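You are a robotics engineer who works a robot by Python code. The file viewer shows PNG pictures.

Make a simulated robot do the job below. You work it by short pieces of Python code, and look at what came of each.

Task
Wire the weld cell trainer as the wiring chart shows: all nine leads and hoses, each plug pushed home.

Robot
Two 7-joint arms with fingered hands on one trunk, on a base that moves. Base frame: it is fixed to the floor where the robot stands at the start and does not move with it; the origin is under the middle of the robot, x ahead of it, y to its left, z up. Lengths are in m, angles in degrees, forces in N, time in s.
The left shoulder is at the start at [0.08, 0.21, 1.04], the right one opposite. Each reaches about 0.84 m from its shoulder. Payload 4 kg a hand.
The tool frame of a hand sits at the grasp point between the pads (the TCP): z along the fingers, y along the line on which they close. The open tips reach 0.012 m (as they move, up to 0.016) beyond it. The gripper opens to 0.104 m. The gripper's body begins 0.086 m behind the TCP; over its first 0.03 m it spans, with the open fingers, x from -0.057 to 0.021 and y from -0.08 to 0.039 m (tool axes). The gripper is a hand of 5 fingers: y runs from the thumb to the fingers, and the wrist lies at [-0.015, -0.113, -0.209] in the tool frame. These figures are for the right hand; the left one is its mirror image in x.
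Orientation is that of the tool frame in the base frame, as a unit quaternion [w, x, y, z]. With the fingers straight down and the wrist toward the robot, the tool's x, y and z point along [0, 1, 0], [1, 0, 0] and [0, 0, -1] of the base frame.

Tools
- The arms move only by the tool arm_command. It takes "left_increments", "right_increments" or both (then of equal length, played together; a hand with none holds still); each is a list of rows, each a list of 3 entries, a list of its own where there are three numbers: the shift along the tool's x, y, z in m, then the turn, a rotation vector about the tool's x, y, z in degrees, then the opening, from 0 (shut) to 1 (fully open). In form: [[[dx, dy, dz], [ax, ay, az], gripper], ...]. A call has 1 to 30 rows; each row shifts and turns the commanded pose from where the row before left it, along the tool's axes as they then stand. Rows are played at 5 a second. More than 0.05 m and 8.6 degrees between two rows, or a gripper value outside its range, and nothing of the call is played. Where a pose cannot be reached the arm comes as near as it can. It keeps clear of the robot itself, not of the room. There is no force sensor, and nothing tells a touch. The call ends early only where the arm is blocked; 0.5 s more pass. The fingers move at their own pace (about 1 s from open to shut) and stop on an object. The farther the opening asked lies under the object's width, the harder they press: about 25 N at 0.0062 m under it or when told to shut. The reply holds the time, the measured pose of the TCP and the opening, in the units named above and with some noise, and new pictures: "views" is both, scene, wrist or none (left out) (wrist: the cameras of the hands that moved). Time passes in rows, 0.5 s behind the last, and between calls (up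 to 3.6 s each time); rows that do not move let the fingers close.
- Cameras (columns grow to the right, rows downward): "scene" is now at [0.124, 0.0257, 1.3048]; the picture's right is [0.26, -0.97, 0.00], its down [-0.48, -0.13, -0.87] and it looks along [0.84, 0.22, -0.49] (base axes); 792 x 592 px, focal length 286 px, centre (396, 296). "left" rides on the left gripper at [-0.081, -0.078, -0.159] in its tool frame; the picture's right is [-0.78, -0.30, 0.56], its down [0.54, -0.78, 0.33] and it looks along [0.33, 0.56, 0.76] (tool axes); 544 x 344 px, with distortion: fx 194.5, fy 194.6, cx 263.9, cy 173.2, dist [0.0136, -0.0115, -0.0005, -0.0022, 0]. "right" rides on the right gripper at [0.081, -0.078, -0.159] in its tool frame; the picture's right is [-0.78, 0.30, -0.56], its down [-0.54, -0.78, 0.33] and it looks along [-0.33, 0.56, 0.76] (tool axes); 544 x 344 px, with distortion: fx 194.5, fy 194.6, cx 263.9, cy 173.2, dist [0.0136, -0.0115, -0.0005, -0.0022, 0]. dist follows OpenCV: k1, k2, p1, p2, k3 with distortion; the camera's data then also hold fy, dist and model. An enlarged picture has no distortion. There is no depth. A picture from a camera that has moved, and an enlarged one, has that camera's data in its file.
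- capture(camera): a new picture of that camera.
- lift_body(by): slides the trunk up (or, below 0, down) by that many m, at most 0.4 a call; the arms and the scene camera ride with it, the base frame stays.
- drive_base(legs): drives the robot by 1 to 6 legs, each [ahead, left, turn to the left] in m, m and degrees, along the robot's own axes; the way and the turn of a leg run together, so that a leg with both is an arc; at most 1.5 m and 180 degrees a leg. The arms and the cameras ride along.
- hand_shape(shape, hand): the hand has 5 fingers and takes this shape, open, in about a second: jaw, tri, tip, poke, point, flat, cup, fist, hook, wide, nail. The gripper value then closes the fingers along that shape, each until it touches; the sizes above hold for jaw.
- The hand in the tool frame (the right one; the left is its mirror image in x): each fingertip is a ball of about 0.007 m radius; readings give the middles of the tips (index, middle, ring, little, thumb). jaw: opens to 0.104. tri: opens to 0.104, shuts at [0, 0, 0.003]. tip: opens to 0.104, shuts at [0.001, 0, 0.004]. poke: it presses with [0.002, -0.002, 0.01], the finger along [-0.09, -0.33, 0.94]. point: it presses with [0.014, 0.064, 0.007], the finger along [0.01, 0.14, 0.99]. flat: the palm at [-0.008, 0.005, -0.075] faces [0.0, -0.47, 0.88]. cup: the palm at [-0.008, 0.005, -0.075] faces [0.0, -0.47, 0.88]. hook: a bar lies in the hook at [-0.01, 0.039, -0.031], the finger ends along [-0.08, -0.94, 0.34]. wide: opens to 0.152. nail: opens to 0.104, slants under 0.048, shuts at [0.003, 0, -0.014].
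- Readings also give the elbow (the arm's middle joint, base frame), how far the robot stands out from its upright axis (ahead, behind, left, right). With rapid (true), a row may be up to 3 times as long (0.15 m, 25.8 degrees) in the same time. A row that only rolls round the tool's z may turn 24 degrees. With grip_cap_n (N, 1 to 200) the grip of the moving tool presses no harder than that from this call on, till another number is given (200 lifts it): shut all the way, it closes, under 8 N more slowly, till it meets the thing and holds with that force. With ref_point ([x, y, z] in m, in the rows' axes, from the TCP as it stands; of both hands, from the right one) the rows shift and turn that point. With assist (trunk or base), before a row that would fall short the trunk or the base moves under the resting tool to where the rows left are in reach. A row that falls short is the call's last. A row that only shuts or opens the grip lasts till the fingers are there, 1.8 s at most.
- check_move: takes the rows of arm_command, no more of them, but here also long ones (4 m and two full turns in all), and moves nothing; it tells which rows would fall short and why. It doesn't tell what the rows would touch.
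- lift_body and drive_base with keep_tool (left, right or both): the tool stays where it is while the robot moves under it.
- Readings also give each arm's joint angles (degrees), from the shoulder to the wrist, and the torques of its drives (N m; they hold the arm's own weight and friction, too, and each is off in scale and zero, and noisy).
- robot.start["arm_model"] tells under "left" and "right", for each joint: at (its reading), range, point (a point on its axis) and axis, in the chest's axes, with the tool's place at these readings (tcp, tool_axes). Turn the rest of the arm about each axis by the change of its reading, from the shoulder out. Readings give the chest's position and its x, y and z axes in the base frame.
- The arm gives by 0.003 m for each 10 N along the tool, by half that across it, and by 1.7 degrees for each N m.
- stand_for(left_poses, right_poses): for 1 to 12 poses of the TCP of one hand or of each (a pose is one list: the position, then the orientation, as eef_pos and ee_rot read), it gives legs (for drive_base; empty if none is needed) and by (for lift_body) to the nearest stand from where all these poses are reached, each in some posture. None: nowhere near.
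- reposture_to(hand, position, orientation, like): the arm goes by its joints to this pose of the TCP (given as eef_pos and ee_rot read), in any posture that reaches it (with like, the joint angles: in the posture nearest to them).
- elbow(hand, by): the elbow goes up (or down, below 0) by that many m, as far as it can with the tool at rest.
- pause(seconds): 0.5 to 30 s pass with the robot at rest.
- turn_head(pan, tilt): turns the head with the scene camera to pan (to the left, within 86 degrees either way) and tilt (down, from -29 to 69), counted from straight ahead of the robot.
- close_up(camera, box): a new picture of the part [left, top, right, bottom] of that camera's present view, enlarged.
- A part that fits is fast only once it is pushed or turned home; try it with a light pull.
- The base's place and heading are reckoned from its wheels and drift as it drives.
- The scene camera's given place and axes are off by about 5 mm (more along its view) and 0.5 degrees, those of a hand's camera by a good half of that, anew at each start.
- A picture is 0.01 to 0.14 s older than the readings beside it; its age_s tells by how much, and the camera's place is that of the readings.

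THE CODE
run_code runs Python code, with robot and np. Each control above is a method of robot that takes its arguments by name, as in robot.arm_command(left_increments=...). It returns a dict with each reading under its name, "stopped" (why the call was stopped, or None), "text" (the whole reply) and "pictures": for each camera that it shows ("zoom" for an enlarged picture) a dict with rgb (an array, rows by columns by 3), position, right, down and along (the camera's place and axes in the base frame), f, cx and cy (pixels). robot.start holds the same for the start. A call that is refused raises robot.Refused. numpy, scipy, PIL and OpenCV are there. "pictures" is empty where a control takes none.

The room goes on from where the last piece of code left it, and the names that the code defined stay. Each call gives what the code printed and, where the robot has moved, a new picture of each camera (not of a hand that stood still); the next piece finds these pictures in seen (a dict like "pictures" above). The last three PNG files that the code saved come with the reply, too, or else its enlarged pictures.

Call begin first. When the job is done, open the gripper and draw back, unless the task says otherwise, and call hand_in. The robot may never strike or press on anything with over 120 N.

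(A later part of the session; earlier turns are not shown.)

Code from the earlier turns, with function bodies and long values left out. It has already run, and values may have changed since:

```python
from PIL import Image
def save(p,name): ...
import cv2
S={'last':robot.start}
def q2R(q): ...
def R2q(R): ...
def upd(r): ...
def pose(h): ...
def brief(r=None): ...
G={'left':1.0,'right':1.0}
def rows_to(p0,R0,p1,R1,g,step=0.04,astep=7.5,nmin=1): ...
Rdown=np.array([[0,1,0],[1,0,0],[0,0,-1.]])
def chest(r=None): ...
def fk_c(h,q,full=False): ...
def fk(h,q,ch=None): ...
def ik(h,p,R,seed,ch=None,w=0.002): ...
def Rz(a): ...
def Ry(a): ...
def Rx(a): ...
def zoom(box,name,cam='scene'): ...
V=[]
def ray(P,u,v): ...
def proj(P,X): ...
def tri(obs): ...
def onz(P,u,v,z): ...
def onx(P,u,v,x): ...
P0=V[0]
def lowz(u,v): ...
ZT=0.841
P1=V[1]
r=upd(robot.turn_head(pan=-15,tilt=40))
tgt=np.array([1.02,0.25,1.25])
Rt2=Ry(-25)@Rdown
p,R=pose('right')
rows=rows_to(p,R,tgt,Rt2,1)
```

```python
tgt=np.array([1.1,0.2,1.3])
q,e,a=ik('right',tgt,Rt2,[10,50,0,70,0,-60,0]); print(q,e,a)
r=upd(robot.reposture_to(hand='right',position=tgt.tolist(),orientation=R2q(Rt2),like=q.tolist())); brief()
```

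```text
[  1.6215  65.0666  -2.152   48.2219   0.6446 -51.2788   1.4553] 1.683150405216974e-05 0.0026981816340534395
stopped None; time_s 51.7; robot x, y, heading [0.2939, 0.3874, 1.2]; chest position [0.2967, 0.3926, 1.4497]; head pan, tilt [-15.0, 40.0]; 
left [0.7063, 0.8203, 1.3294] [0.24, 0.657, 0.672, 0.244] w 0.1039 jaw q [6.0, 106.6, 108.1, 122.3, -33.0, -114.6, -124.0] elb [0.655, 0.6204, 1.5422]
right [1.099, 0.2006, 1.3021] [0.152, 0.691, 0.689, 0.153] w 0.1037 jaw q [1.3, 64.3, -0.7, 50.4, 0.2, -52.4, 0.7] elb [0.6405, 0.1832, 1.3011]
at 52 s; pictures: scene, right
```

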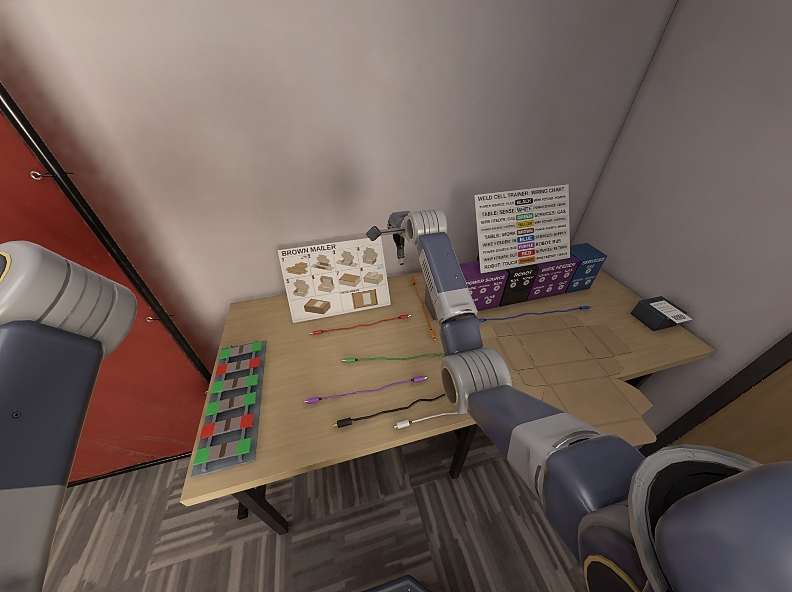

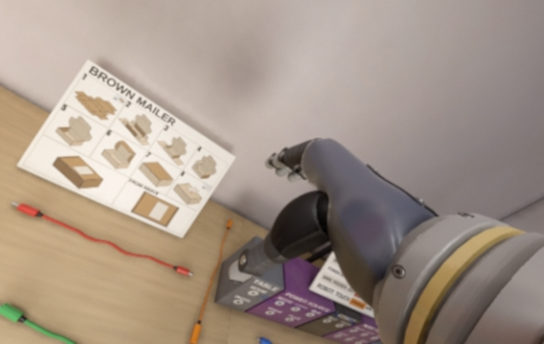

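```python
r=upd(robot.turn_head(pan=0,tilt=69)); V.append(r['pictures']['scene'])
print(r['text'])
```

```text
time_s: 53.0
left_eef_pos: [0.7063, 0.8202, 1.3294]
left_ee_rot: [0.24, 0.657, 0.672, 0.244]
left_grip_width: 0.1039
left_shape: jaw
left_fingertips: [[-0.0065, 0.0586, 0.0039], [0.0115, 0.0596, 0.0044], [0.028, 0.0598, 0.0007], [0.0428, 0.0573, -0.0191], [0.0001, -0.059, 0.0019]]
left_joint angles: [6.0, 106.6, 108.1, 122.3, -33.0, -114.6, -124.0]
left_joint torques: [0.22, 8.29, -3.1, -0.81, 1.04, -0.68, 0.19]
left_elbow: [0.655, 0.6204, 1.5422]
right_eef_pos: [1.099, 0.2005, 1.302]
right_ee_rot: [0.152, 0.691, 0.69, 0.154]
right_grip_width: 0.1037
right_shape: jaw
right_fingertips: [[0.0055, 0.0576, 0.0037], [-0.0121, 0.0586, 0.0042], [-0.0279, 0.0595, 0.0], [-0.0426, 0.0568, -0.0186], [-0.0001, -0.059, 0.0019]]
right_joint angles: [1.3, 64.3, -0.7, 50.3, 0.2, -52.3, 0.7]
right_joint torques: [-1.04, 15.73, -0.58, 5.22, 0.04, 1.12, 0.09]
right_elbow: [0.6381, 0.1807, 1.3007]
trunk travel left (down, up): [-0.824, 0.016]
robot x, y, heading: [0.2939, 0.3874, 1.2]
stands out: [0.867, 0.27, 0.485, 0.275]
chest position: [0.2967, 0.3925, 1.4497]
chest axes: [[0.9998, 0.02, -0.0032], [-0.02, 0.9998, -0.0004], [0.0032, 0.0005, 1.0]]
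head pan, tilt: [0.0, 68.6]
at 53 s; pictures: scene
```

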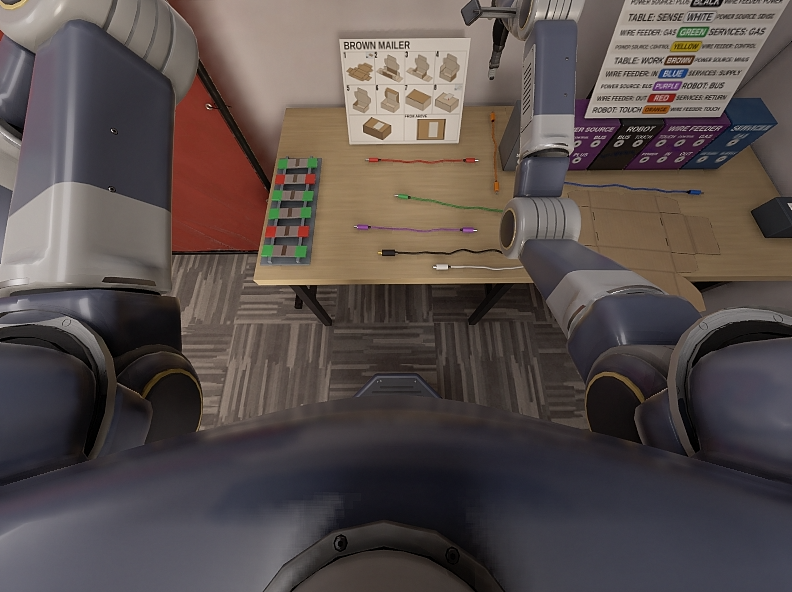

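```python
print(onz(V[-1],470,322,0),onz(V[-1],330,325,0),onz(V[-1],396,373,0.25), V[-1]['position'])
CAM={'left':(np.array([-0.081,-0.078,-0.159]),np.array([[-0.78,-0.30,0.56],[0.54,-0.78,0.33],[0.33,0.56,0.76]]).T),
     'right':(np.array([0.081,-0.078,-0.159]),np.array([[-0.78,0.30,-0.56],[-0.54,-0.78,0.33],[-0.33,0.56,0.76]]).T)}
# refine from pictures
for h in ['right']:
    P=seen.get(h) 
p,R=pose('left')
Pl=robot.capture(camera='left')['pictures']['left']; Pr=robot.capture(camera='right')['pictures']['right']
for h,P in (('left',Pl),('right',Pr)):
    p,R=pose(h); t=R.T@(P['position']-p); M=R.T@np.c_[P['right'],P['down'],P['along']]; print(t,M.T); 
    CAM[h]=(t,M)
def look_pose(h,cpos,target,roll):
    a=np.array(target)-cpos; a/=np.linalg.norm(a)
    rr=np.cross(a,[0,0,1.]); rr/=np.linalg.norm(rr); d=np.cross(a,rr)
    Rc=np.c_[rr,d,a]@Rz(roll); t,M=CAM[h]; R=Rc@M.T
    U,_,Vt=np.linalg.svd(R); R=U@Vt
    return np.array(cpos)-R@t,R
for roll in range(0,360,30):
    p,R=look_pose('left',np.array([0.72,0.80,1.25]),[0.3,0.39,0.6],roll)
    q,e,a=ik('left',p,R,[-20,60,0,70,0,-60,0]); print(roll,p,q.round(0),round(e,4),round(a,1))
```

```text
[ 0.8712 -0.0431  0.    ] [0.8362 0.7967 0.    ] [0.5378 0.3956 0.25  ] [0.3863 0.3932 1.6607]
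[-0.0811 -0.0787 -0.1593] [[-0.7749 -0.2973  0.5576]
 [ 0.5365 -0.7759  0.332 ]
 [ 0.334   0.5565  0.7608]]
[ 0.0817 -0.077  -0.1591] [[-0.7744  0.2946 -0.5599]
 [-0.5358 -0.7761  0.3327]
 [-0.3366  0.5576  0.7588]]
0 [0.6448 0.7302 1.0838] [  43.   70. -106.   45.  113. -114. -104.] 0.0001 0.1
30 [0.6556 0.7156 1.0861] [  48.   68.  -97.   60.  100. -114. -122.] 0.0001 0.0
60 [0.6589 0.6994 1.0941] [  55.   65.  -90.   76.   89. -114. -142.] 0.0 0.0
90 [0.6539 0.6862 1.1057] [  65.   60.  -86.   90.   81. -114. -168.] 0.0001 0.0
120 [0.642  0.6793 1.1178] [ -29.   61.   89.   99.  -75. -114.   65.] 0.0 0.0
150 [0.6262 0.6807 1.1271] [ -94.  -47.  102.  100.   73. -114.  123.] 0.0001 0.0
180 [0.6109 0.6899 1.1311] [ -90.  -45.  105.   93.   77. -114.   86.] 0.0001 0.0
210 [0.6002 0.7046 1.1288] [  86.   47.  -75.   79.   84. -114.   51.] 0.0001 0.0
240 [0.5969 0.7207 1.1208] [  77.   53.  -78.   63.   94. -114.   16.] 0.0001 0.0
270 [0.6019 0.734  1.1092] [  65.   60.  -89.   47.  106. -114.  -19.] 0.0001 0.0
300 [0.6138 0.7409 1.0971] [  52.   67. -106.   36.  121. -114.  -54.] 0.0002 0.1
330 [0.6296 0.7395 1.0878] [  43.   70. -114.   35.  125. -114.  -83.] 0.0002 0.1
at 53 s; pictures: none, as the robot has not moved
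```

```python
p,R=look_pose('left',np.array([0.66,0.86,1.27]),[0.3,0.39,0.55],30)
q,e,a=ik('left',p,R,[48,68,-97,60,100,-114,-122]); print(p,q,e,a)
r=upd(robot.reposture_to(hand='left',position=p.tolist(),orientation=R2q(R),like=q.tolist())); brief()
```

```text
[0.613  0.7733 1.1014] [  63.3511   70.6036  -98.1197   68.6713   99.1461 -114.2969 -119.8347] 7.142906008524956e-06 0.0022103405323938984
stopped None; time_s 60.3; robot x, y, heading [0.2939, 0.3874, 1.2]; chest position [0.2978, 0.3916, 1.4499]; head pan, tilt [0.0, 68.6]; 
left [0.6131, 0.7727, 1.1011] [-0.017, 0.909, -0.383, -0.161] w 0.1039 jaw q [62.7, 76.4, -106.4, 69.8, 107.2, -108.3, -120.8] elb [0.4802, 0.8762, 1.3882]
right [1.1004, 0.2013, 1.2994] [0.152, 0.691, 0.69, 0.154] w 0.1037 jaw q [1.8, 64.2, -2.1, 50.1, 0.8, -52.0, 1.4] elb [0.6387, 0.178, 1.3036]
at 60 s; pictures: scene, left
```

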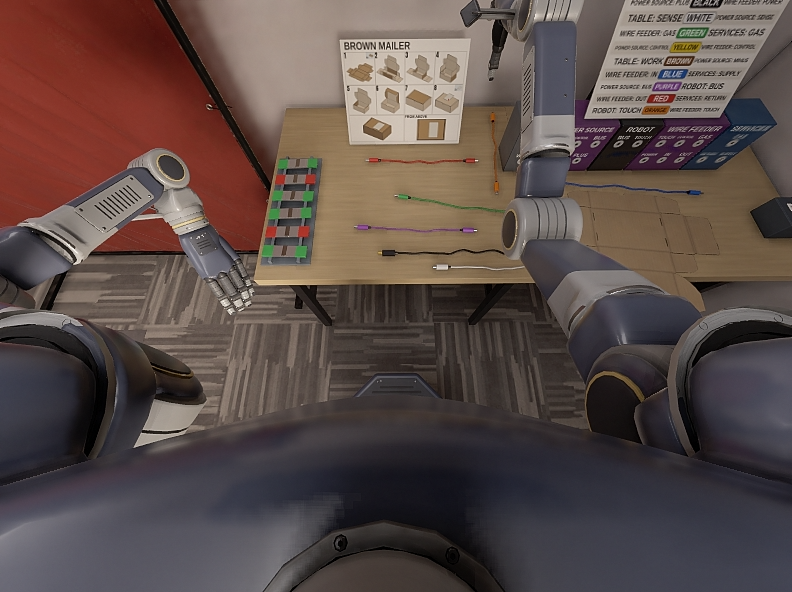

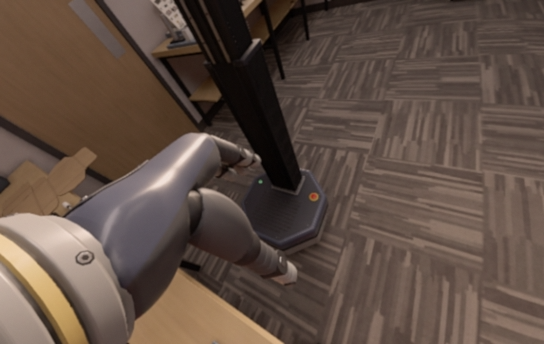

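```python
def move(h,p1,R1=None,g=None,step=0.04,astep=7.5,views='none',nmin=1,**kw):
    p0,R0=pose(h); R1=R0 if R1 is None else R1
    if g is not None: G[h]=g
    rows=rows_to(p0,R0,np.array(p1,float),R1,G[h],step,astep,nmin)
    for i in range(0,len(rows),30):
        r=upd(robot.arm_command(**{h+'_increments':rows[i:i+30]},views=views,**kw))
        if r['stopped']: print('STOPPED',r['stopped']); break
    return r
def overlay(P,pts,name,scale=2,col=(0,255,0)):
    im=cv2.resize(P['rgb'],None,fx=scale,fy=scale,interpolation=cv2.INTER_CUBIC).copy()
    for u,v in proj(P,np.array(pts)): 
        if abs(u)<5000 and abs(v)<5000: cv2.circle(im,(int((u+.5)*scale),int((v+.5)*scale)),2,col,-1)
    Image.fromarray(im).save(name)
Pa=seen['left']
p,R=look_pose('left',np.array([0.5,0.95,1.2]),[0.3,0.39,0.95],30)
q,e,a=ik('left',p,R,S['last']['left_joint angles']); print(p,q,e,a)
p0,R0=pose('left'); print(robot.check_move(left_increments=rows_to(p0,R0,p,R,1))['text'])
overlay(Pa,[[0.294+dx,0.39,z] for dx in (-0.1,0,0.1) for z in (0.25,0.5,0.84,1.0)],'a.png')
```

```text
[0.4591 0.7897 1.0962] [  84.1825   75.4673 -125.0973   65.7284  126.3857 -114.5    -137.9793] 1.159771169106127e-05 0.0067009800545377455
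every row is in reach
left fingertips at the last pose, as now bent (base frame): [[0.43, 0.75, 1.127], [0.442, 0.739, 1.123], [0.457, 0.73, 1.123], [0.479, 0.73, 1.134], [0.482, 0.834, 1.063]]
at 60 s; pictures: scene, a.png
```

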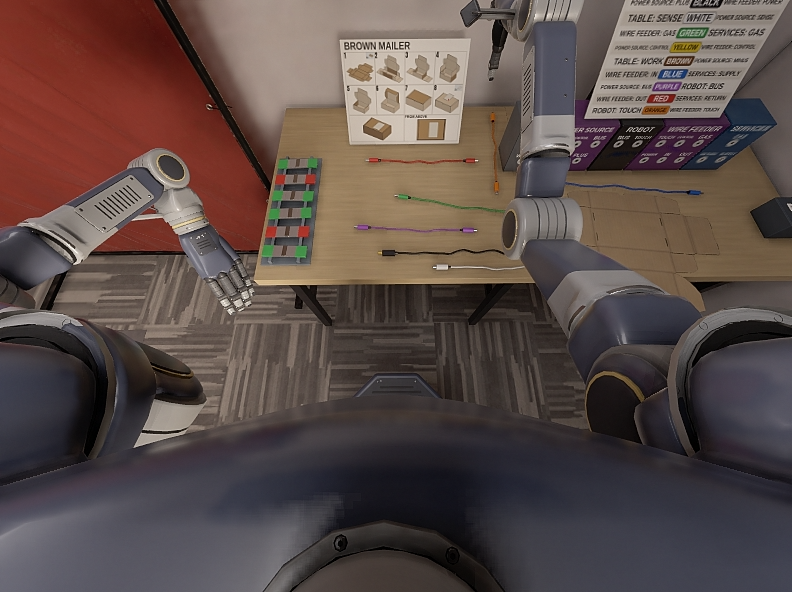

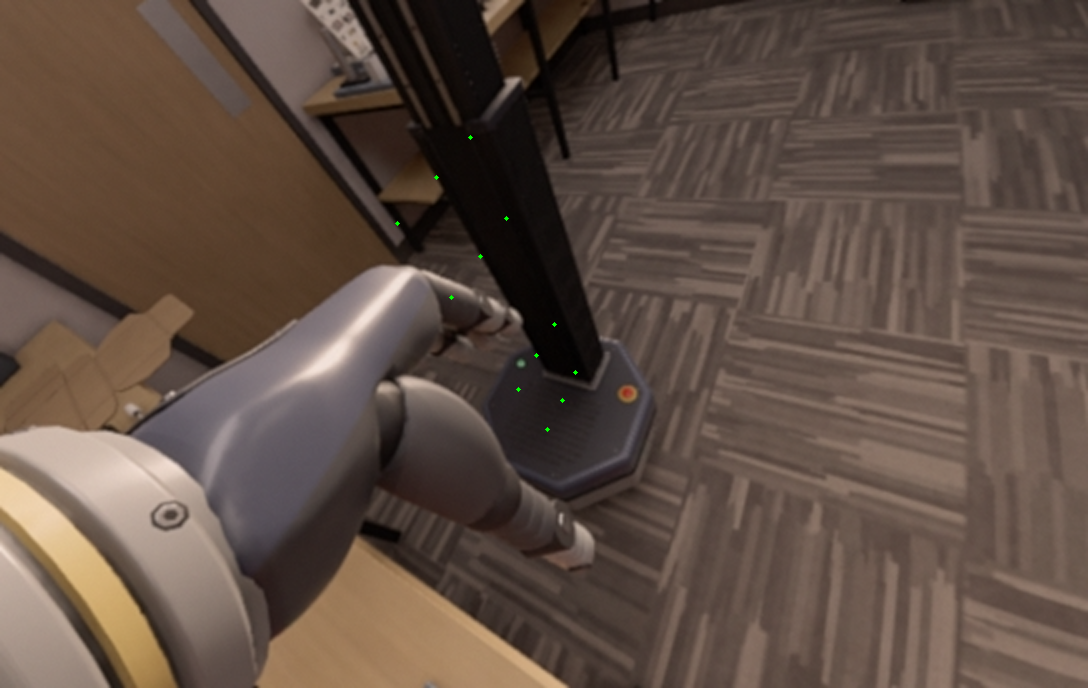

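```python
p,R=look_pose('left',np.array([0.5,0.95,1.2]),[0.3,0.39,1.0],30)
r=move('left',p,R,views='wrist'); brief()
Pa=r['pictures']['left']
overlay(Pa,[[0.294+dx,0.39,z] for dx in (-0.1,0,0.1,0.2) for z in (0.85,0.95,1.05,1.15,1.25,1.35,1.45)],'a.png')
```

```text
stopped None; time_s 61.9; robot x, y, heading [0.2939, 0.3874, 1.2]; chest position [0.2973, 0.3918, 1.4503]; head pan, tilt [0.0, 68.6]; 
left [0.4567, 0.7851, 1.1087] [0.277, 0.904, -0.27, -0.181] w 0.1039 jaw q [82.7, 78.1, -129.8, 66.1, 132.7, -114.9, -141.0] elb [0.3846, 0.899, 1.404]
right [1.1006, 0.2009, 1.2992] [0.152, 0.691, 0.69, 0.154] w 0.1037 jaw q [1.9, 64.2, -2.0, 49.9, 0.9, -51.8, 1.3] elb [0.6374, 0.1778, 1.3016]
at 62 s; pictures: scene, left, a.png
```

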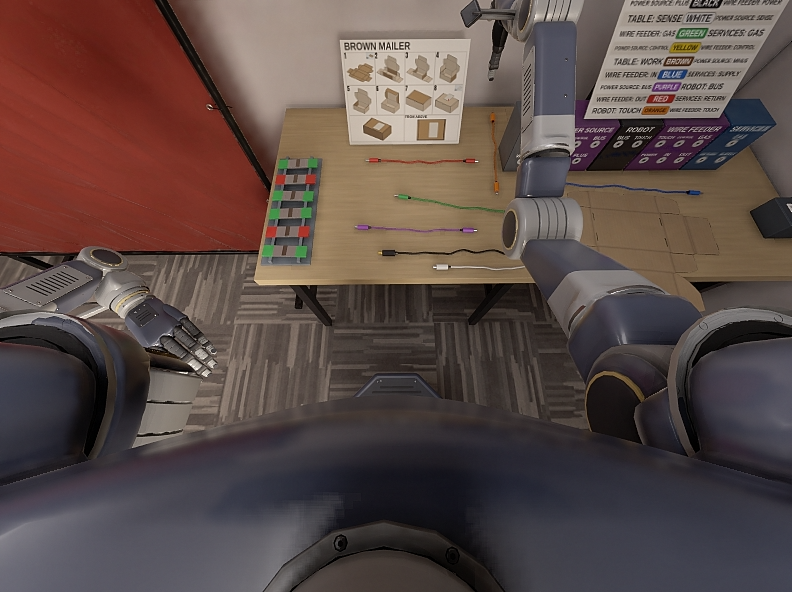

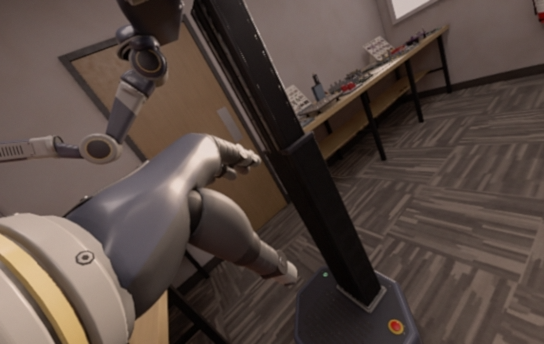

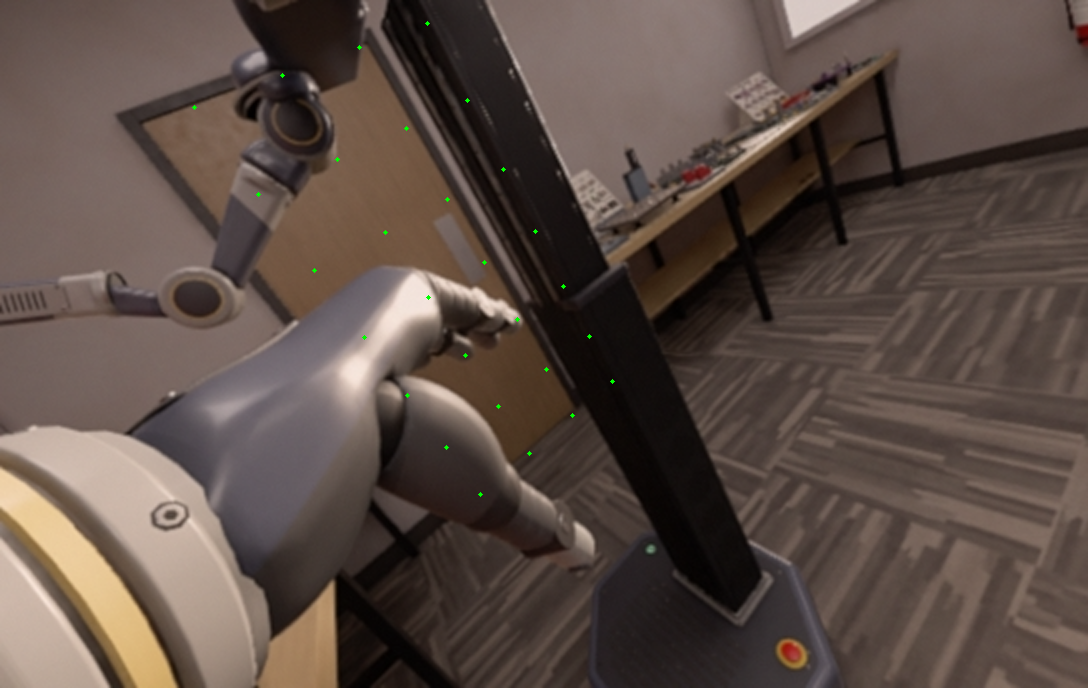

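```python
pL=np.array([0.72,0.68,1.15]); q,e,a=ik('left',pL,Rt2,[10,20,0,90,0,-60,0]); print(q,e,a)
r=upd(robot.reposture_to(hand='left',position=pL.tolist(),orientation=R2q(Rt2),like=q.tolist())); brief()
r=upd(robot.drive_base(legs=[[0.22,0,0]])); brief()
r=move('right',[1.33,0.22,1.25],Ry(0)@Rdown,views='wrist'); brief()
r=upd(robot.turn_head(pan=-10,tilt=45))
```

```text
[ 14.7612 -13.5942  12.3326 124.7476  31.8493 -55.771  -30.4538] 2.955851612899458e-05 0.013744819208829721
stopped None; time_s 67.0; robot x, y, heading [0.2939, 0.3874, 1.2]; chest position [0.2969, 0.3904, 1.4479]; head pan, tilt [0.0, 68.6]; 
left [0.7203, 0.6787, 1.1511] [0.154, 0.69, 0.691, 0.153] w 0.1039 jaw q [15.8, -13.7, 11.6, 125.5, 31.9, -56.3, -30.4] elb [0.2829, 0.5742, 1.1586]
right [1.0995, 0.1986, 1.3] [0.152, 0.691, 0.689, 0.153] w 0.1037 jaw q [1.8, 64.5, -2.1, 49.9, 0.8, -52.2, 1.4] elb [0.6403, 0.1786, 1.3029]
stopped None; time_s 69.5; robot x, y, heading [0.517, 0.3945, 1.1]; chest position [0.5207, 0.3962, 1.4466]; head pan, tilt [0.0, 68.6]; 
left [0.9406, 0.6839, 1.1484] [0.153, 0.689, 0.692, 0.152] w 0.1039 jaw q [15.7, -13.7, 11.6, 125.4, 31.8, -56.4, -30.3] elb [0.5048, 0.5783, 1.1584]
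right [1.3222, 0.2046, 1.2992] [0.151, 0.691, 0.69, 0.154] w 0.1037 jaw q [1.8, 64.6, -2.1, 49.8, 0.8, -52.2, 1.4] elb [0.8599, 0.1831, 1.3028]
stopped None; time_s 70.8; robot x, y, heading [0.5169, 0.3945, 1.1]; chest position [0.5181, 0.3943, 1.4486]; head pan, tilt [0.0, 68.6]; 
left [0.9412, 0.6832, 1.1496] [0.153, 0.689, 0.692, 0.152] w 0.1039 jaw q [15.8, -13.8, 11.7, 125.5, 31.9, -56.3, -30.4] elb [0.5035, 0.5761, 1.1606]
right [1.3276, 0.2165, 1.2594] [0.027, 0.706, 0.707, 0.025] w 0.1037 jaw q [-0.3, 89.1, -2.2, 4.2, 0.6, -52.1, 2.1] elb [0.8981, 0.1946, 1.4247]
at 72 s; pictures: scene, right, left
```

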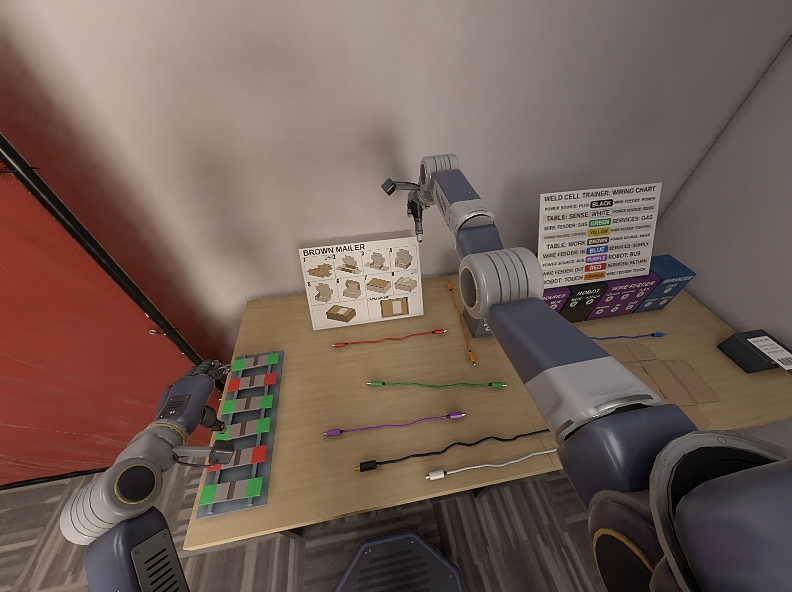

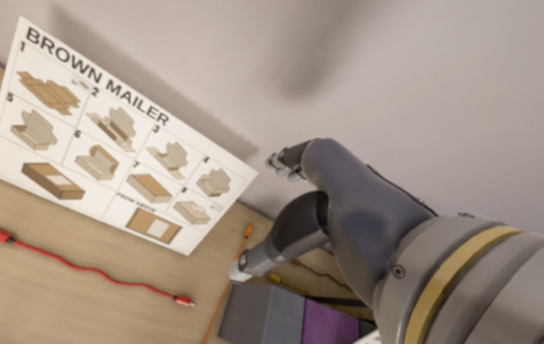

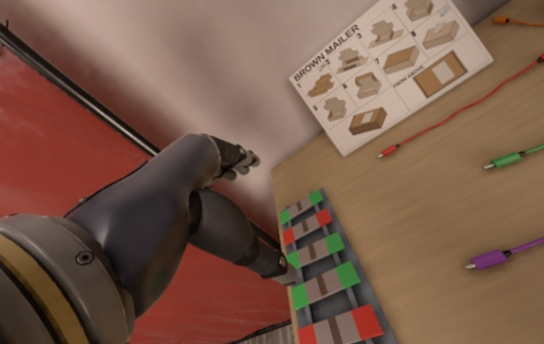

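```python
R1=Rz(-60)@Ry(-5)@Rdown
p0,R0=pose('right'); tp=np.array([1.33,0.08,1.25])
print(robot.check_move(right_increments=rows_to(p0,R0,tp,R1,1))['text'])
print(ik('right',tp,R1,S['last']['right_joint angles']))
```

```text
right hand would fall short: row 4, 5, 6, 7, 8, 9 (row 4: joint 4 at its end (1 is at the shoulder); short by 0.016 m and 7.0 degrees; no clear posture reaches the last pose from here; it does with the base 0.1 m ahead and 0.0 to the left; with assist the robot looks for a place from which the rows are in reach)
right fingertips at the last pose, as now bent (base frame): [[1.364, 0.033, 1.25], [1.349, 0.024, 1.249], [1.334, 0.016, 1.253], [1.32, 0.011, 1.272], [1.3, 0.131, 1.241]]
(array([  2.0574,  87.8608, -20.1973,   2.5   , -18.3146, -63.3563,  68.0544]), np.float64(0.024418283080169353), np.float64(7.384710625210678))
at 72 s; pictures: scene
```

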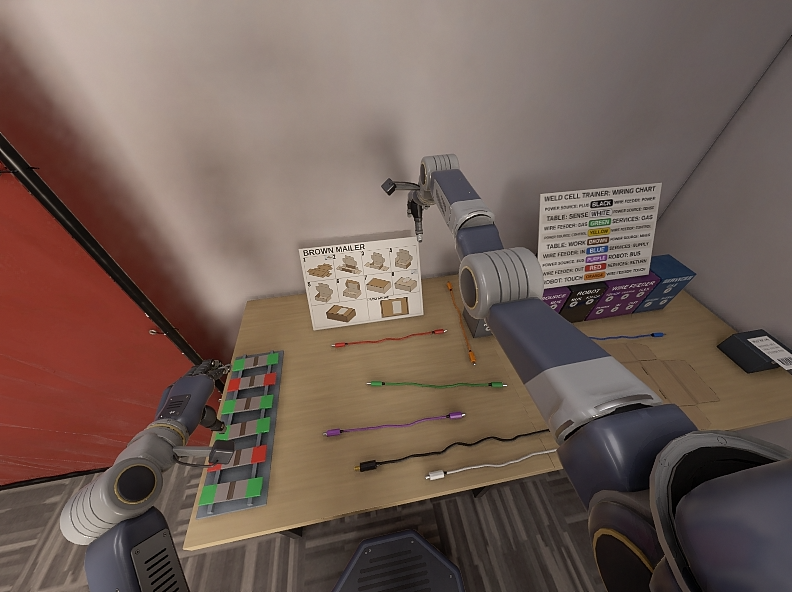

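```python
tp=np.array([1.28,0.08,1.2]); R1=Rz(-60)@Ry(-5)@Rdown
print(ik('right',tp,R1,S['last']['right_joint angles']))
r=move('right',tp,R1,views='wrist'); brief()
Pb=r['pictures']['right']
zb=zoom([100,120,320,300],'a.png','right')
```

```text
(array([  1.5853,  83.9844, -20.0919,   2.5   , -19.038 , -67.233 ,  69.7566]), np.float64(0.0021339219526679944), np.float64(0.6651872736421405))
stopped None; time_s 74.5; robot x, y, heading [0.5169, 0.3945, 1.1]; chest position [0.5179, 0.3942, 1.4486]; head pan, tilt [-10.0, 45.1]; 
left [0.9409, 0.6832, 1.1498] [0.153, 0.689, 0.692, 0.152] w 0.1039 jaw q [15.8, -13.8, 11.7, 125.5, 31.9, -56.3, -30.4] elb [0.5035, 0.5761, 1.1606]
right [1.2773, 0.0795, 1.1967] [0.043, 0.965, 0.257, 0.013] w 0.1037 jaw q [1.6, 83.4, -14.7, 3.6, -24.3, -68.1, 69.6] elb [0.8952, 0.1771, 1.3978]
at 75 s; pictures: scene, right, a.png
```

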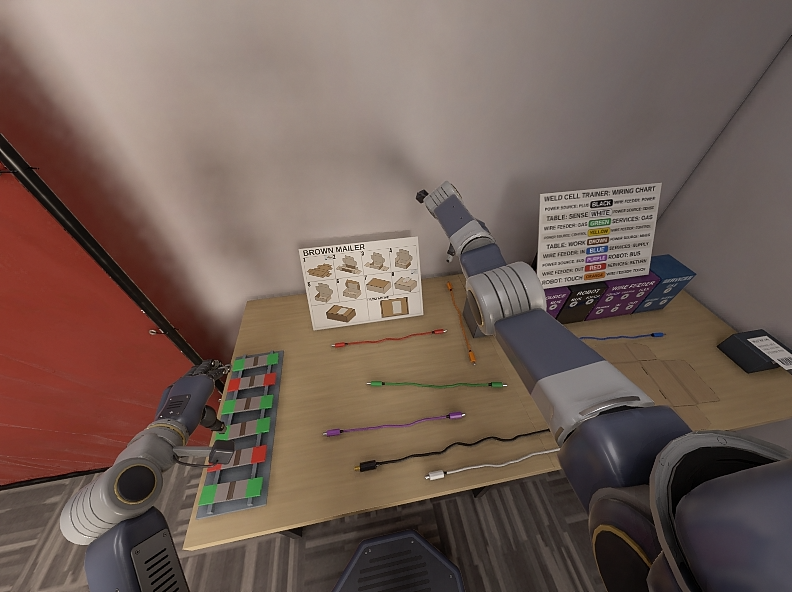

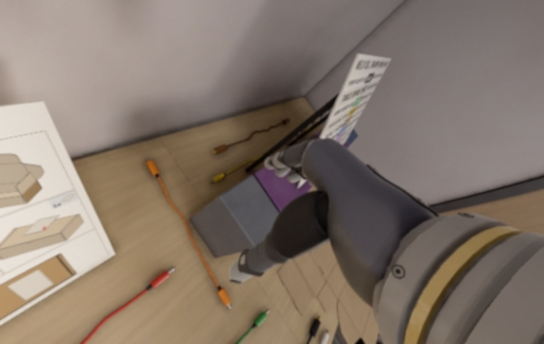

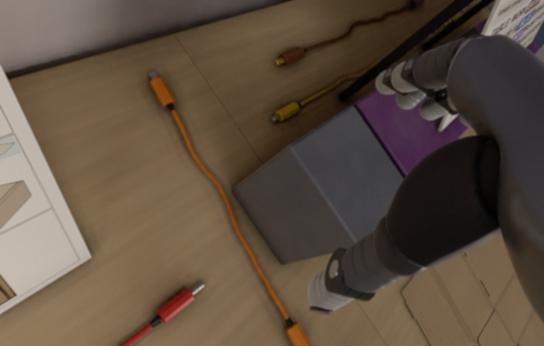

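```python
zc=zoom([200,85,350,195],'a.png','right')
print(zb['rgb'].shape, {k:v for k,v in zb.items() if k!='rgb'})
for k,p in {'brown plug':(291,57),'brown tip':(277,63),'brown far':(415,2),'yel plug':(286,111),'yel tip':(272,119),'or plug':(162,92),'or tip':(151,72),'T back left bottom':(233,190),'table back':(176,33),'red tip':(203,286)}.items(): print(k,onz(zb,*p,ZT+0.008))
```

```text
(346, 544, 3) {'position': array([1.303 , 0.2024, 1.3496]), 'right': array([-0.5528, -0.5995,  0.5787]), 'down': array([-0.833 ,  0.3809, -0.4012]), 'along': array([ 0.0201, -0.7039, -0.71  ]), 'f': 374.1, 'cx': 374.5, 'cy': 102.1, 'age_s': 0.024}
brown plug [ 1.4574 -0.1876  0.849 ]
brown tip [ 1.4566 -0.1567  0.849 ]
brown far [ 1.4728 -0.6048  0.849 ]
yel plug [ 1.3796 -0.1208  0.849 ]
yel tip [ 1.3786 -0.0926  0.849 ]
or plug [1.4767 0.0204 0.849 ]
or tip [1.5072 0.0183 0.849 ]
T back left bottom [1.3194 0.0127 0.849 ]
table back [ 1.5511 -0.0398  0.849 ]
red tip [1.245  0.0992 0.849 ]
at 75 s; pictures: a.png
```

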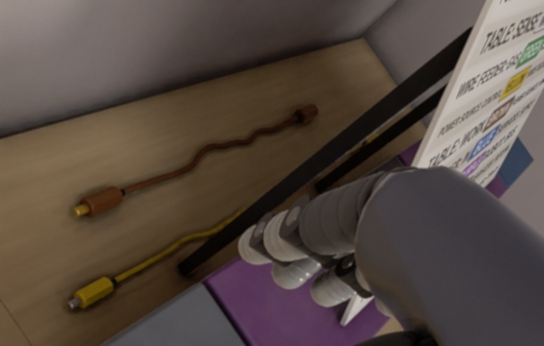

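```python
r=move('right',[1.0,0.12,1.15],Ry(-15)@Rdown); brief()
for sh in ['tip','tri','nail','jaw']:
    r=upd(robot.hand_shape(shape=sh,hand='right'))
    print(sh)
    for g in [1,0.5,0.3,0.17,0.0]:
        r=upd(robot.arm_command(right_increments=[[[0,0,0],[0,0,0],g]],views='wrist'))
        print(g,r['right_grip_width'],r['right_fingertips'])
        if g==0.17 and sh!='jaw': save(r['pictures']['right'],sh+'.png')
    r=upd(robot.arm_command(right_increments=[[[0,0,0],[0,0,0],1]],views='none'))
```

```text
stopped None; time_s 77.8; robot x, y, heading [0.5169, 0.3945, 1.1]; chest position [0.5162, 0.3947, 1.4471]; head pan, tilt [-10.0, 45.1]; 
left [0.9413, 0.6829, 1.1499] [0.153, 0.689, 0.692, 0.152] w 0.1039 jaw q [15.7, -13.4, 11.5, 125.3, 31.5, -56.4, -30.1] elb [0.5058, 0.5761, 1.1614]
right [1.0028, 0.1218, 1.1523] [0.089, 0.7, 0.703, 0.091] w 0.1037 jaw q [31.5, 6.3, -12.4, 116.8, 15.9, -73.1, -15.2] elb [0.6087, 0.176, 1.1474]
tip
1 0.104 [[0.0003, 0.0587, 0.0014], [-0.009, -0.0043, -0.0469], [-0.025, -0.0082, -0.0547], [-0.0372, -0.0089, -0.0612], [0.0002, -0.06, 0.0015]]
0.5 0.0513 [[-0.0002, 0.0331, 0.0034], [-0.009, -0.0043, -0.0469], [-0.025, -0.0082, -0.0547], [-0.0374, -0.0077, -0.0615], [0.0001, -0.0336, 0.0024]]
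0.3 0.0294 [[-0.0008, 0.0219, 0.0039], [-0.009, -0.0043, -0.0469], [-0.025, -0.0082, -0.0547], [-0.0349, -0.0075, -0.0624], [-0.0003, -0.0225, 0.0028]]
0.17 0.0173 [[-0.0005, 0.0163, 0.0037], [-0.009, -0.0043, -0.0469], [-0.025, -0.0082, -0.0547], [-0.0349, -0.0075, -0.0624], [-0.0002, -0.016, 0.0035]]
0.0 0.0 [[0.0023, 0.0028, 0.0037], [-0.0088, -0.0036, -0.0498], [-0.0253, -0.007, -0.0569], [-0.0361, -0.0073, -0.0643], [-0.0006, -0.0053, 0.0025]]
tri
1 0.0977 [[0.0078, 0.0586, 0.0031], [-0.0085, 0.0595, 0.0044], [-0.0251, -0.0074, -0.0548], [-0.0372, -0.0087, -0.0618], [0.0004, -0.0588, 0.0022]]
0.5 0.0506 [[0.0077, 0.0319, 0.0036], [-0.0089, 0.0331, 0.004], [-0.0251, -0.0074, -0.0548], [-0.0372, -0.0087, -0.0618], [0.0001, -0.0333, 0.003]]
0.3 0.032 [[0.0074, 0.0207, 0.0041], [-0.0092, 0.0205, 0.0036], [-0.0248, -0.0069, -0.0564], [-0.0359, -0.0081, -0.0617], [-0.0003, -0.0219, 0.0024]]
0.17 0.0182 [[0.0092, 0.0162, 0.0052], [-0.0087, 0.0163, 0.0044], [-0.0248, -0.0069, -0.0564], [-0.0358, -0.008, -0.0611], [0.0006, -0.0168, 0.002]]
0.0 0.0 [[0.0091, 0.0019, 0.0046], [-0.009, 0.003, 0.0034], [-0.0248, -0.0069, -0.0564], [-0.0366, -0.008, -0.0618], [0.0001, -0.0048, 0.0021]]
nail
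1 0.0919 [[0.0004, 0.0591, 0.0026], [-0.0097, -0.0026, -0.0471], [-0.0256, -0.008, -0.056], [-0.0363, -0.0084, -0.0616], [-0.0002, -0.0589, 0.0025]]
0.5 0.053 [[0.0005, 0.0283, -0.0108], [-0.0089, -0.0037, -0.0471], [-0.0247, -0.0072, -0.0562], [-0.0363, -0.0084, -0.0616], [0.0002, -0.0304, -0.0098]]
0.3 0.0308 [[0.0017, 0.0238, -0.0141], [-0.009, -0.0036, -0.0464], [-0.0251, -0.0074, -0.0547], [-0.0363, -0.0084, -0.0616], [0.002, -0.0235, -0.015]]
0.17 0.0174 [[0.0031, 0.0157, -0.0138], [-0.009, -0.0036, -0.0464], [-0.0253, -0.0068, -0.0561], [-0.0358, -0.0094, -0.0619], [0.0032, -0.0159, -0.0156]]
0.0 0.0 [[0.0046, 0.004, -0.0134], [-0.0086, -0.0044, -0.0482], [-0.0246, -0.0067, -0.0569], [-0.0359, -0.0077, -0.063], [0.0027, -0.0074, -0.0151]]
jaw
1 0.1026 [[0.006, 0.0576, 0.0032], [-0.0109, 0.0586, 0.004], [-0.0282, 0.0594, -0.0002], [-0.0426, 0.0555, -0.0179], [-0.0003, -0.0585, 0.0021]]
0.5 0.0505 [[0.0062, 0.0331, 0.0038], [-0.0102, 0.0331, 0.0044], [-0.028, 0.0343, 0.0002], [-0.0433, 0.0358, -0.0117], [0.0, -0.0322, 0.0035]]
0.3 0.0286 [[0.0051, 0.0213, 0.003], [-0.0111, 0.0217, 0.0034], [-0.0274, 0.0242, 0.0], [-0.0429, 0.0245, -0.0122], [0.0007, -0.0216, 0.0033]]
0.17 0.0174 [[0.0062, 0.0153, 0.0049], [-0.0107, 0.0162, 0.0037], [-0.0267, 0.0167, 0.0001], [-0.0428, 0.0193, -0.0122], [-0.0001, -0.014, 0.0029]]
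0.0 0.0 [[0.0062, 0.0038, 0.0042], [-0.0109, 0.0032, 0.0032], [-0.0289, 0.0045, 0.0009], [-0.0426, 0.0062, -0.0115], [0.0007, -0.003, 0.0027]]
at 121 s; pictures: scene, right, tip.png, tri.png, nail.png
```

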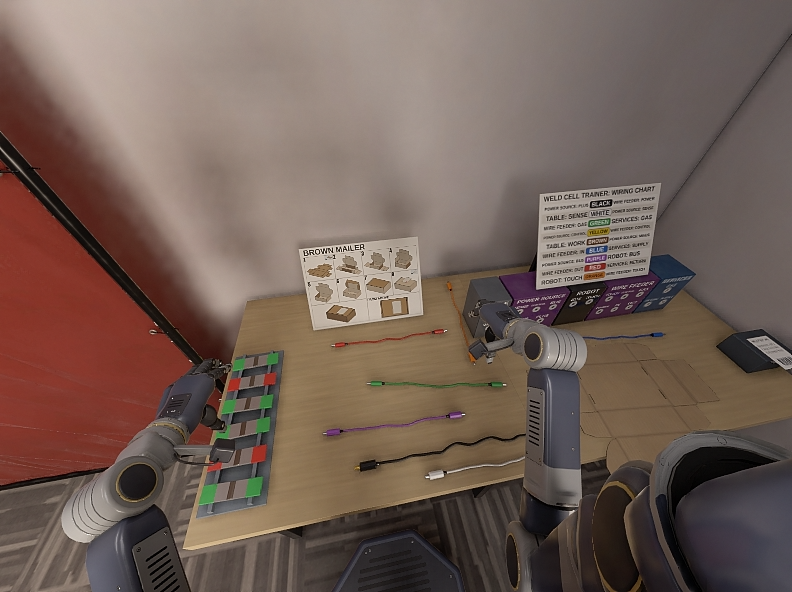

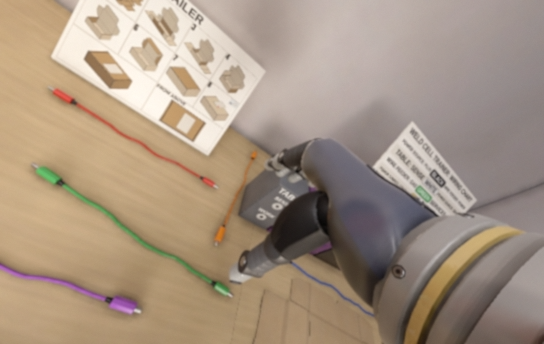

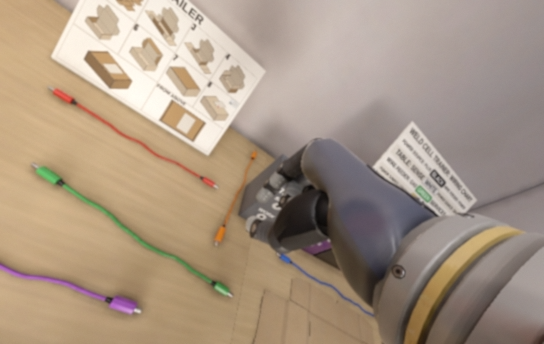

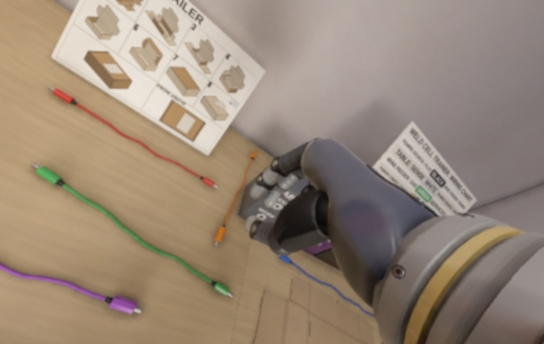

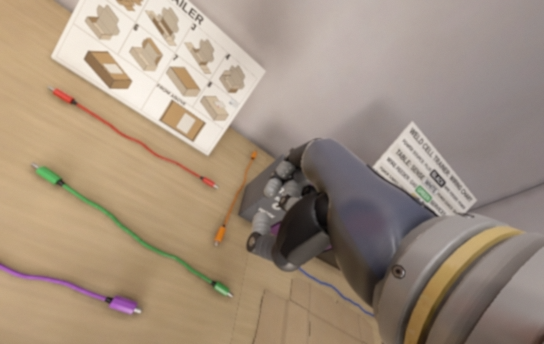

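```python
za=zoom([310,410,442,509],'a.png')
zb=zoom([410,320,542,419],'b.png')
zc=zoom([560,245,700,350],'c.png')
print({k:v for k,v in za.items() if k!='rgb'})
```

```text
{'position': array([0.6293, 0.3825, 1.6891]), 'right': array([-0.1521, -0.9884,  0.0001]), 'down': array([-0.7013,  0.1078, -0.7047]), 'along': array([ 0.6965, -0.1073, -0.7095]), 'f': 1711.1, 'cx': 515.6, 'cy': -681.7, 'age_s': 0.045}
at 121 s; pictures: a.png, b.png, c.png
```

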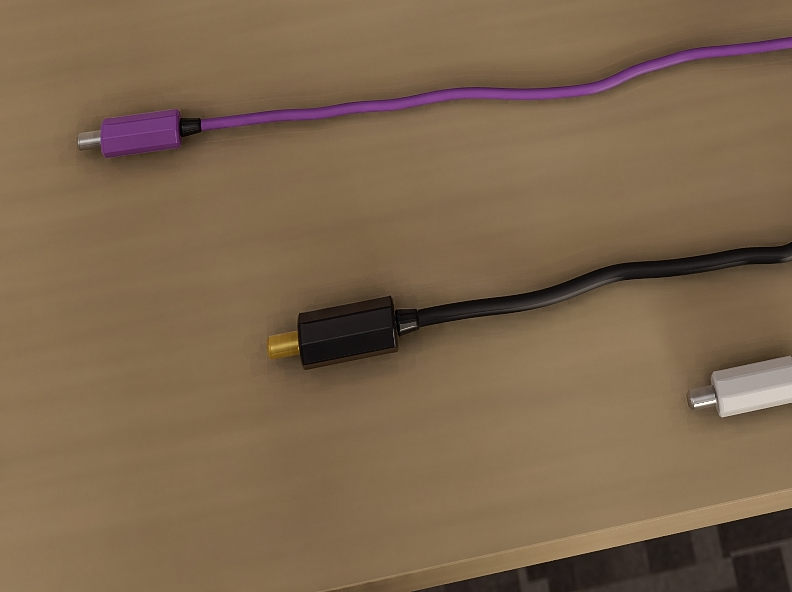

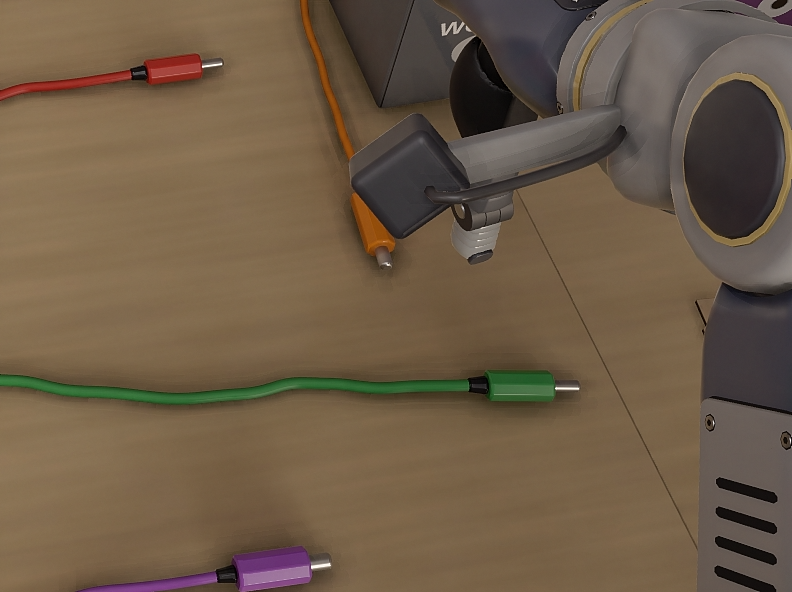

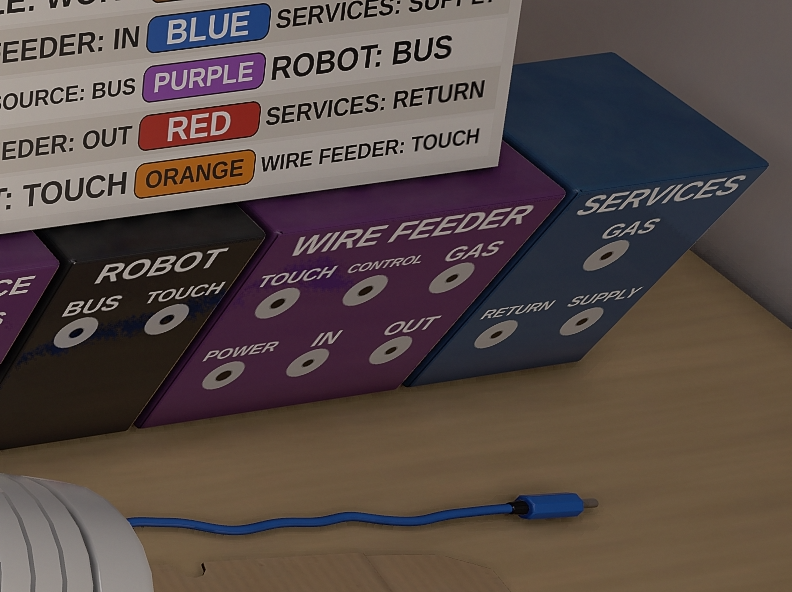

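```python
def d(P,a,b,z=0.85): return np.linalg.norm(onz(P,*a,z)-onz(P,*b,z))*1000
def dpx(P,uv,n,z=0.85):
    X=onz(P,*uv,z); return n*((X-P['position'])@P['along'])/P['f']*1000
print('black body len',d(za,(301,340),(395,324)),'pin',d(za,(268,347),(301,340)),'boot',d(za,(395,324),(418,319)),'w',dpx(za,(350,332),57),'pin w',dpx(za,(350,332),24),'cord',dpx(za,(350,332),17))
print('purple',d(za,(102,138),(179,129)),d(za,(78,141),(102,138)),dpx(za,(140,133),41),dpx(za,(140,133),18))
print('green',d(zb,(487,386),(555,386)),d(zb,(580,386),(555,386)),dpx(zb,(520,386),31),dpx(zb,(520,386),11))
# chart corners from V[0] and V[1]
for k,a,b in [('TL',(349,148.5),(380.5,175)),('TR',(448,147.5),(472,169)),('BL',(360,222.5),(387,246)),('BR',(458,215.5),(475,238))]:
    print(k,*tri([(V[0],*a),(V[1],*b)]))
```

```text
black body len 40.94593256096191 pin 14.297870953060563 boot 10.147697963361752 w 24.802042564296997 pin w 10.442965290230315 cord 7.39710041391314
purple 35.73072731970586 11.079750725030381 19.238908731558165 8.446350174830416
green 35.9541319817484 13.21850833237077 16.390001591520882 5.815807016346119
TL [ 1.4014 -0.1723  1.2889] [0.00011733229248839435, 0.00011733229248831171]
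TR [ 1.4054 -0.5943  1.2914] [0.002219302115889866, 0.0022193021158901202]
BL [ 1.2252 -0.1719  1.0387] [0.002611778485574595, 0.0026117784855744603]
BR [ 1.2162 -0.5783  1.0445] [0.0015589959547189017, 0.001558995954719004]
at 121 s; pictures: none, as the robot has not moved
```

```python
import time
print('post',onz(zc,185,268,ZT) if False else None)
r=upd(robot.hand_shape(shape='tri',hand='right'))
# tool x toward the head camera
hc=np.array([0.63,0.39,1.69]); tp=np.array([1.02,0.33,1.33])
xv=hc-tp; xv/=np.linalg.norm(xv)
zv=np.array([0,1.,0]); zv-=xv*(zv@xv); zv/=np.linalg.norm(zv)
R1=np.c_[xv,np.cross(zv,xv),zv]
print(R1, ik('right',tp,R1,S['last']['right_joint angles']))
p0,R0=pose('right')
print(robot.check_move(right_increments=rows_to(p0,R0,tp,R1,0.3))['text'])
```

```text
post None
[[-0.7302  0.6783  0.0825]
 [ 0.1123  0.      0.9937]
 [ 0.674   0.7348 -0.0762]] (array([ 13.1577,  15.4994,  -1.3567,  90.0517, 108.2161, -65.7074, -35.5289]), np.float64(2.1175179356097573e-05), np.float64(0.017783749354380717))
every row is in reach
right fingertips at the last pose, as now bent (base frame): [[1.053, 0.334, 1.378], [1.066, 0.333, 1.367], [1.028, 0.277, 1.311], [1.035, 0.27, 1.303], [0.979, 0.332, 1.286]]
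at 122 s; pictures: scene
```

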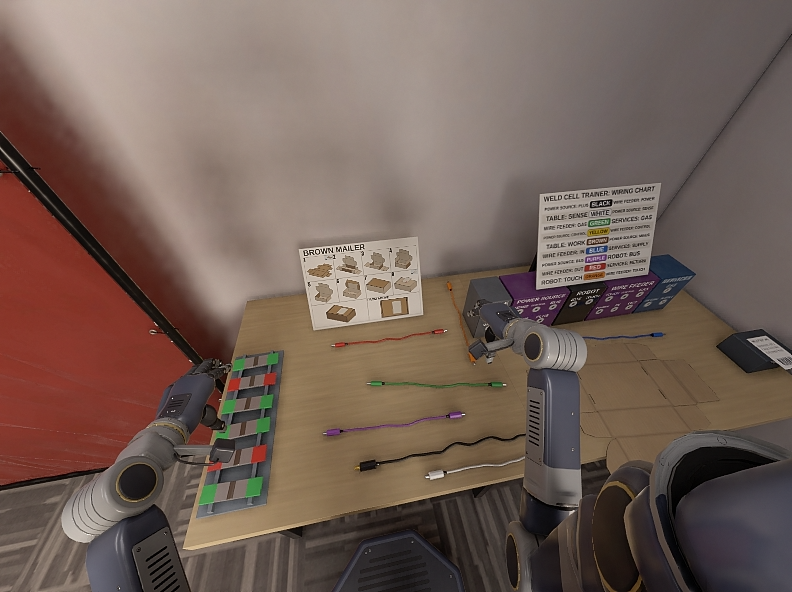

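```python
r=move('right',tp,R1,g=0.2); brief()
def zoom_at(X,half=66,cam='scene',name=None):
    P=robot.capture(camera=cam)['pictures'][cam]
    u,v=proj(P,X)[0]; H,W=P['rgb'].shape[:2]; hv=half*H/W
    u=np.clip(u,half,W-half); v=np.clip(v,hv,H-hv)
    z=robot.close_up(camera=cam,box=[int(round(u-half)),int(round(v-hv)),int(round(u+half)),int(round(v+hv))])['pictures']['zoom']
    if name: save(z,name)
    return z
p,R=pose('right')
z=zoom_at(p+R@[0,-0.04,-0.1],half=130)
overlay(z,[p+R@[0,y,zz] for y in np.arange(-0.16,0.09,0.02) for zz in np.arange(-0.26,0.03,0.02)],'a.png',scale=1)
z=zoom_at(p+R@[0,0,-0.02],half=66)
overlay(z,[p+R@[0,y,zz] for y in np.arange(-0.05,0.051,0.01) for zz in np.arange(-0.06,0.021,0.01)],'b.png',scale=1)
```

```text
stopped None; time_s 124.4; robot x, y, heading [0.5169, 0.3945, 1.1]; chest position [0.5172, 0.3954, 1.4477]; head pan, tilt [-10.0, 45.1]; 
left [0.9417, 0.6832, 1.1497] [0.152, 0.689, 0.692, 0.152] w 0.1039 jaw q [15.7, -13.5, 11.5, 125.3, 31.6, -56.4, -30.1] elb [0.5058, 0.5761, 1.1614]
right [1.0197, 0.3309, 1.3295] [-0.217, 0.297, 0.672, 0.643] w 0.0218 tri q [19.8, 15.0, -9.3, 90.8, 110.2, -63.9, -36.3] elb [0.6516, 0.1628, 1.1532]
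at 124 s; pictures: scene, right, a.png, b.png
```

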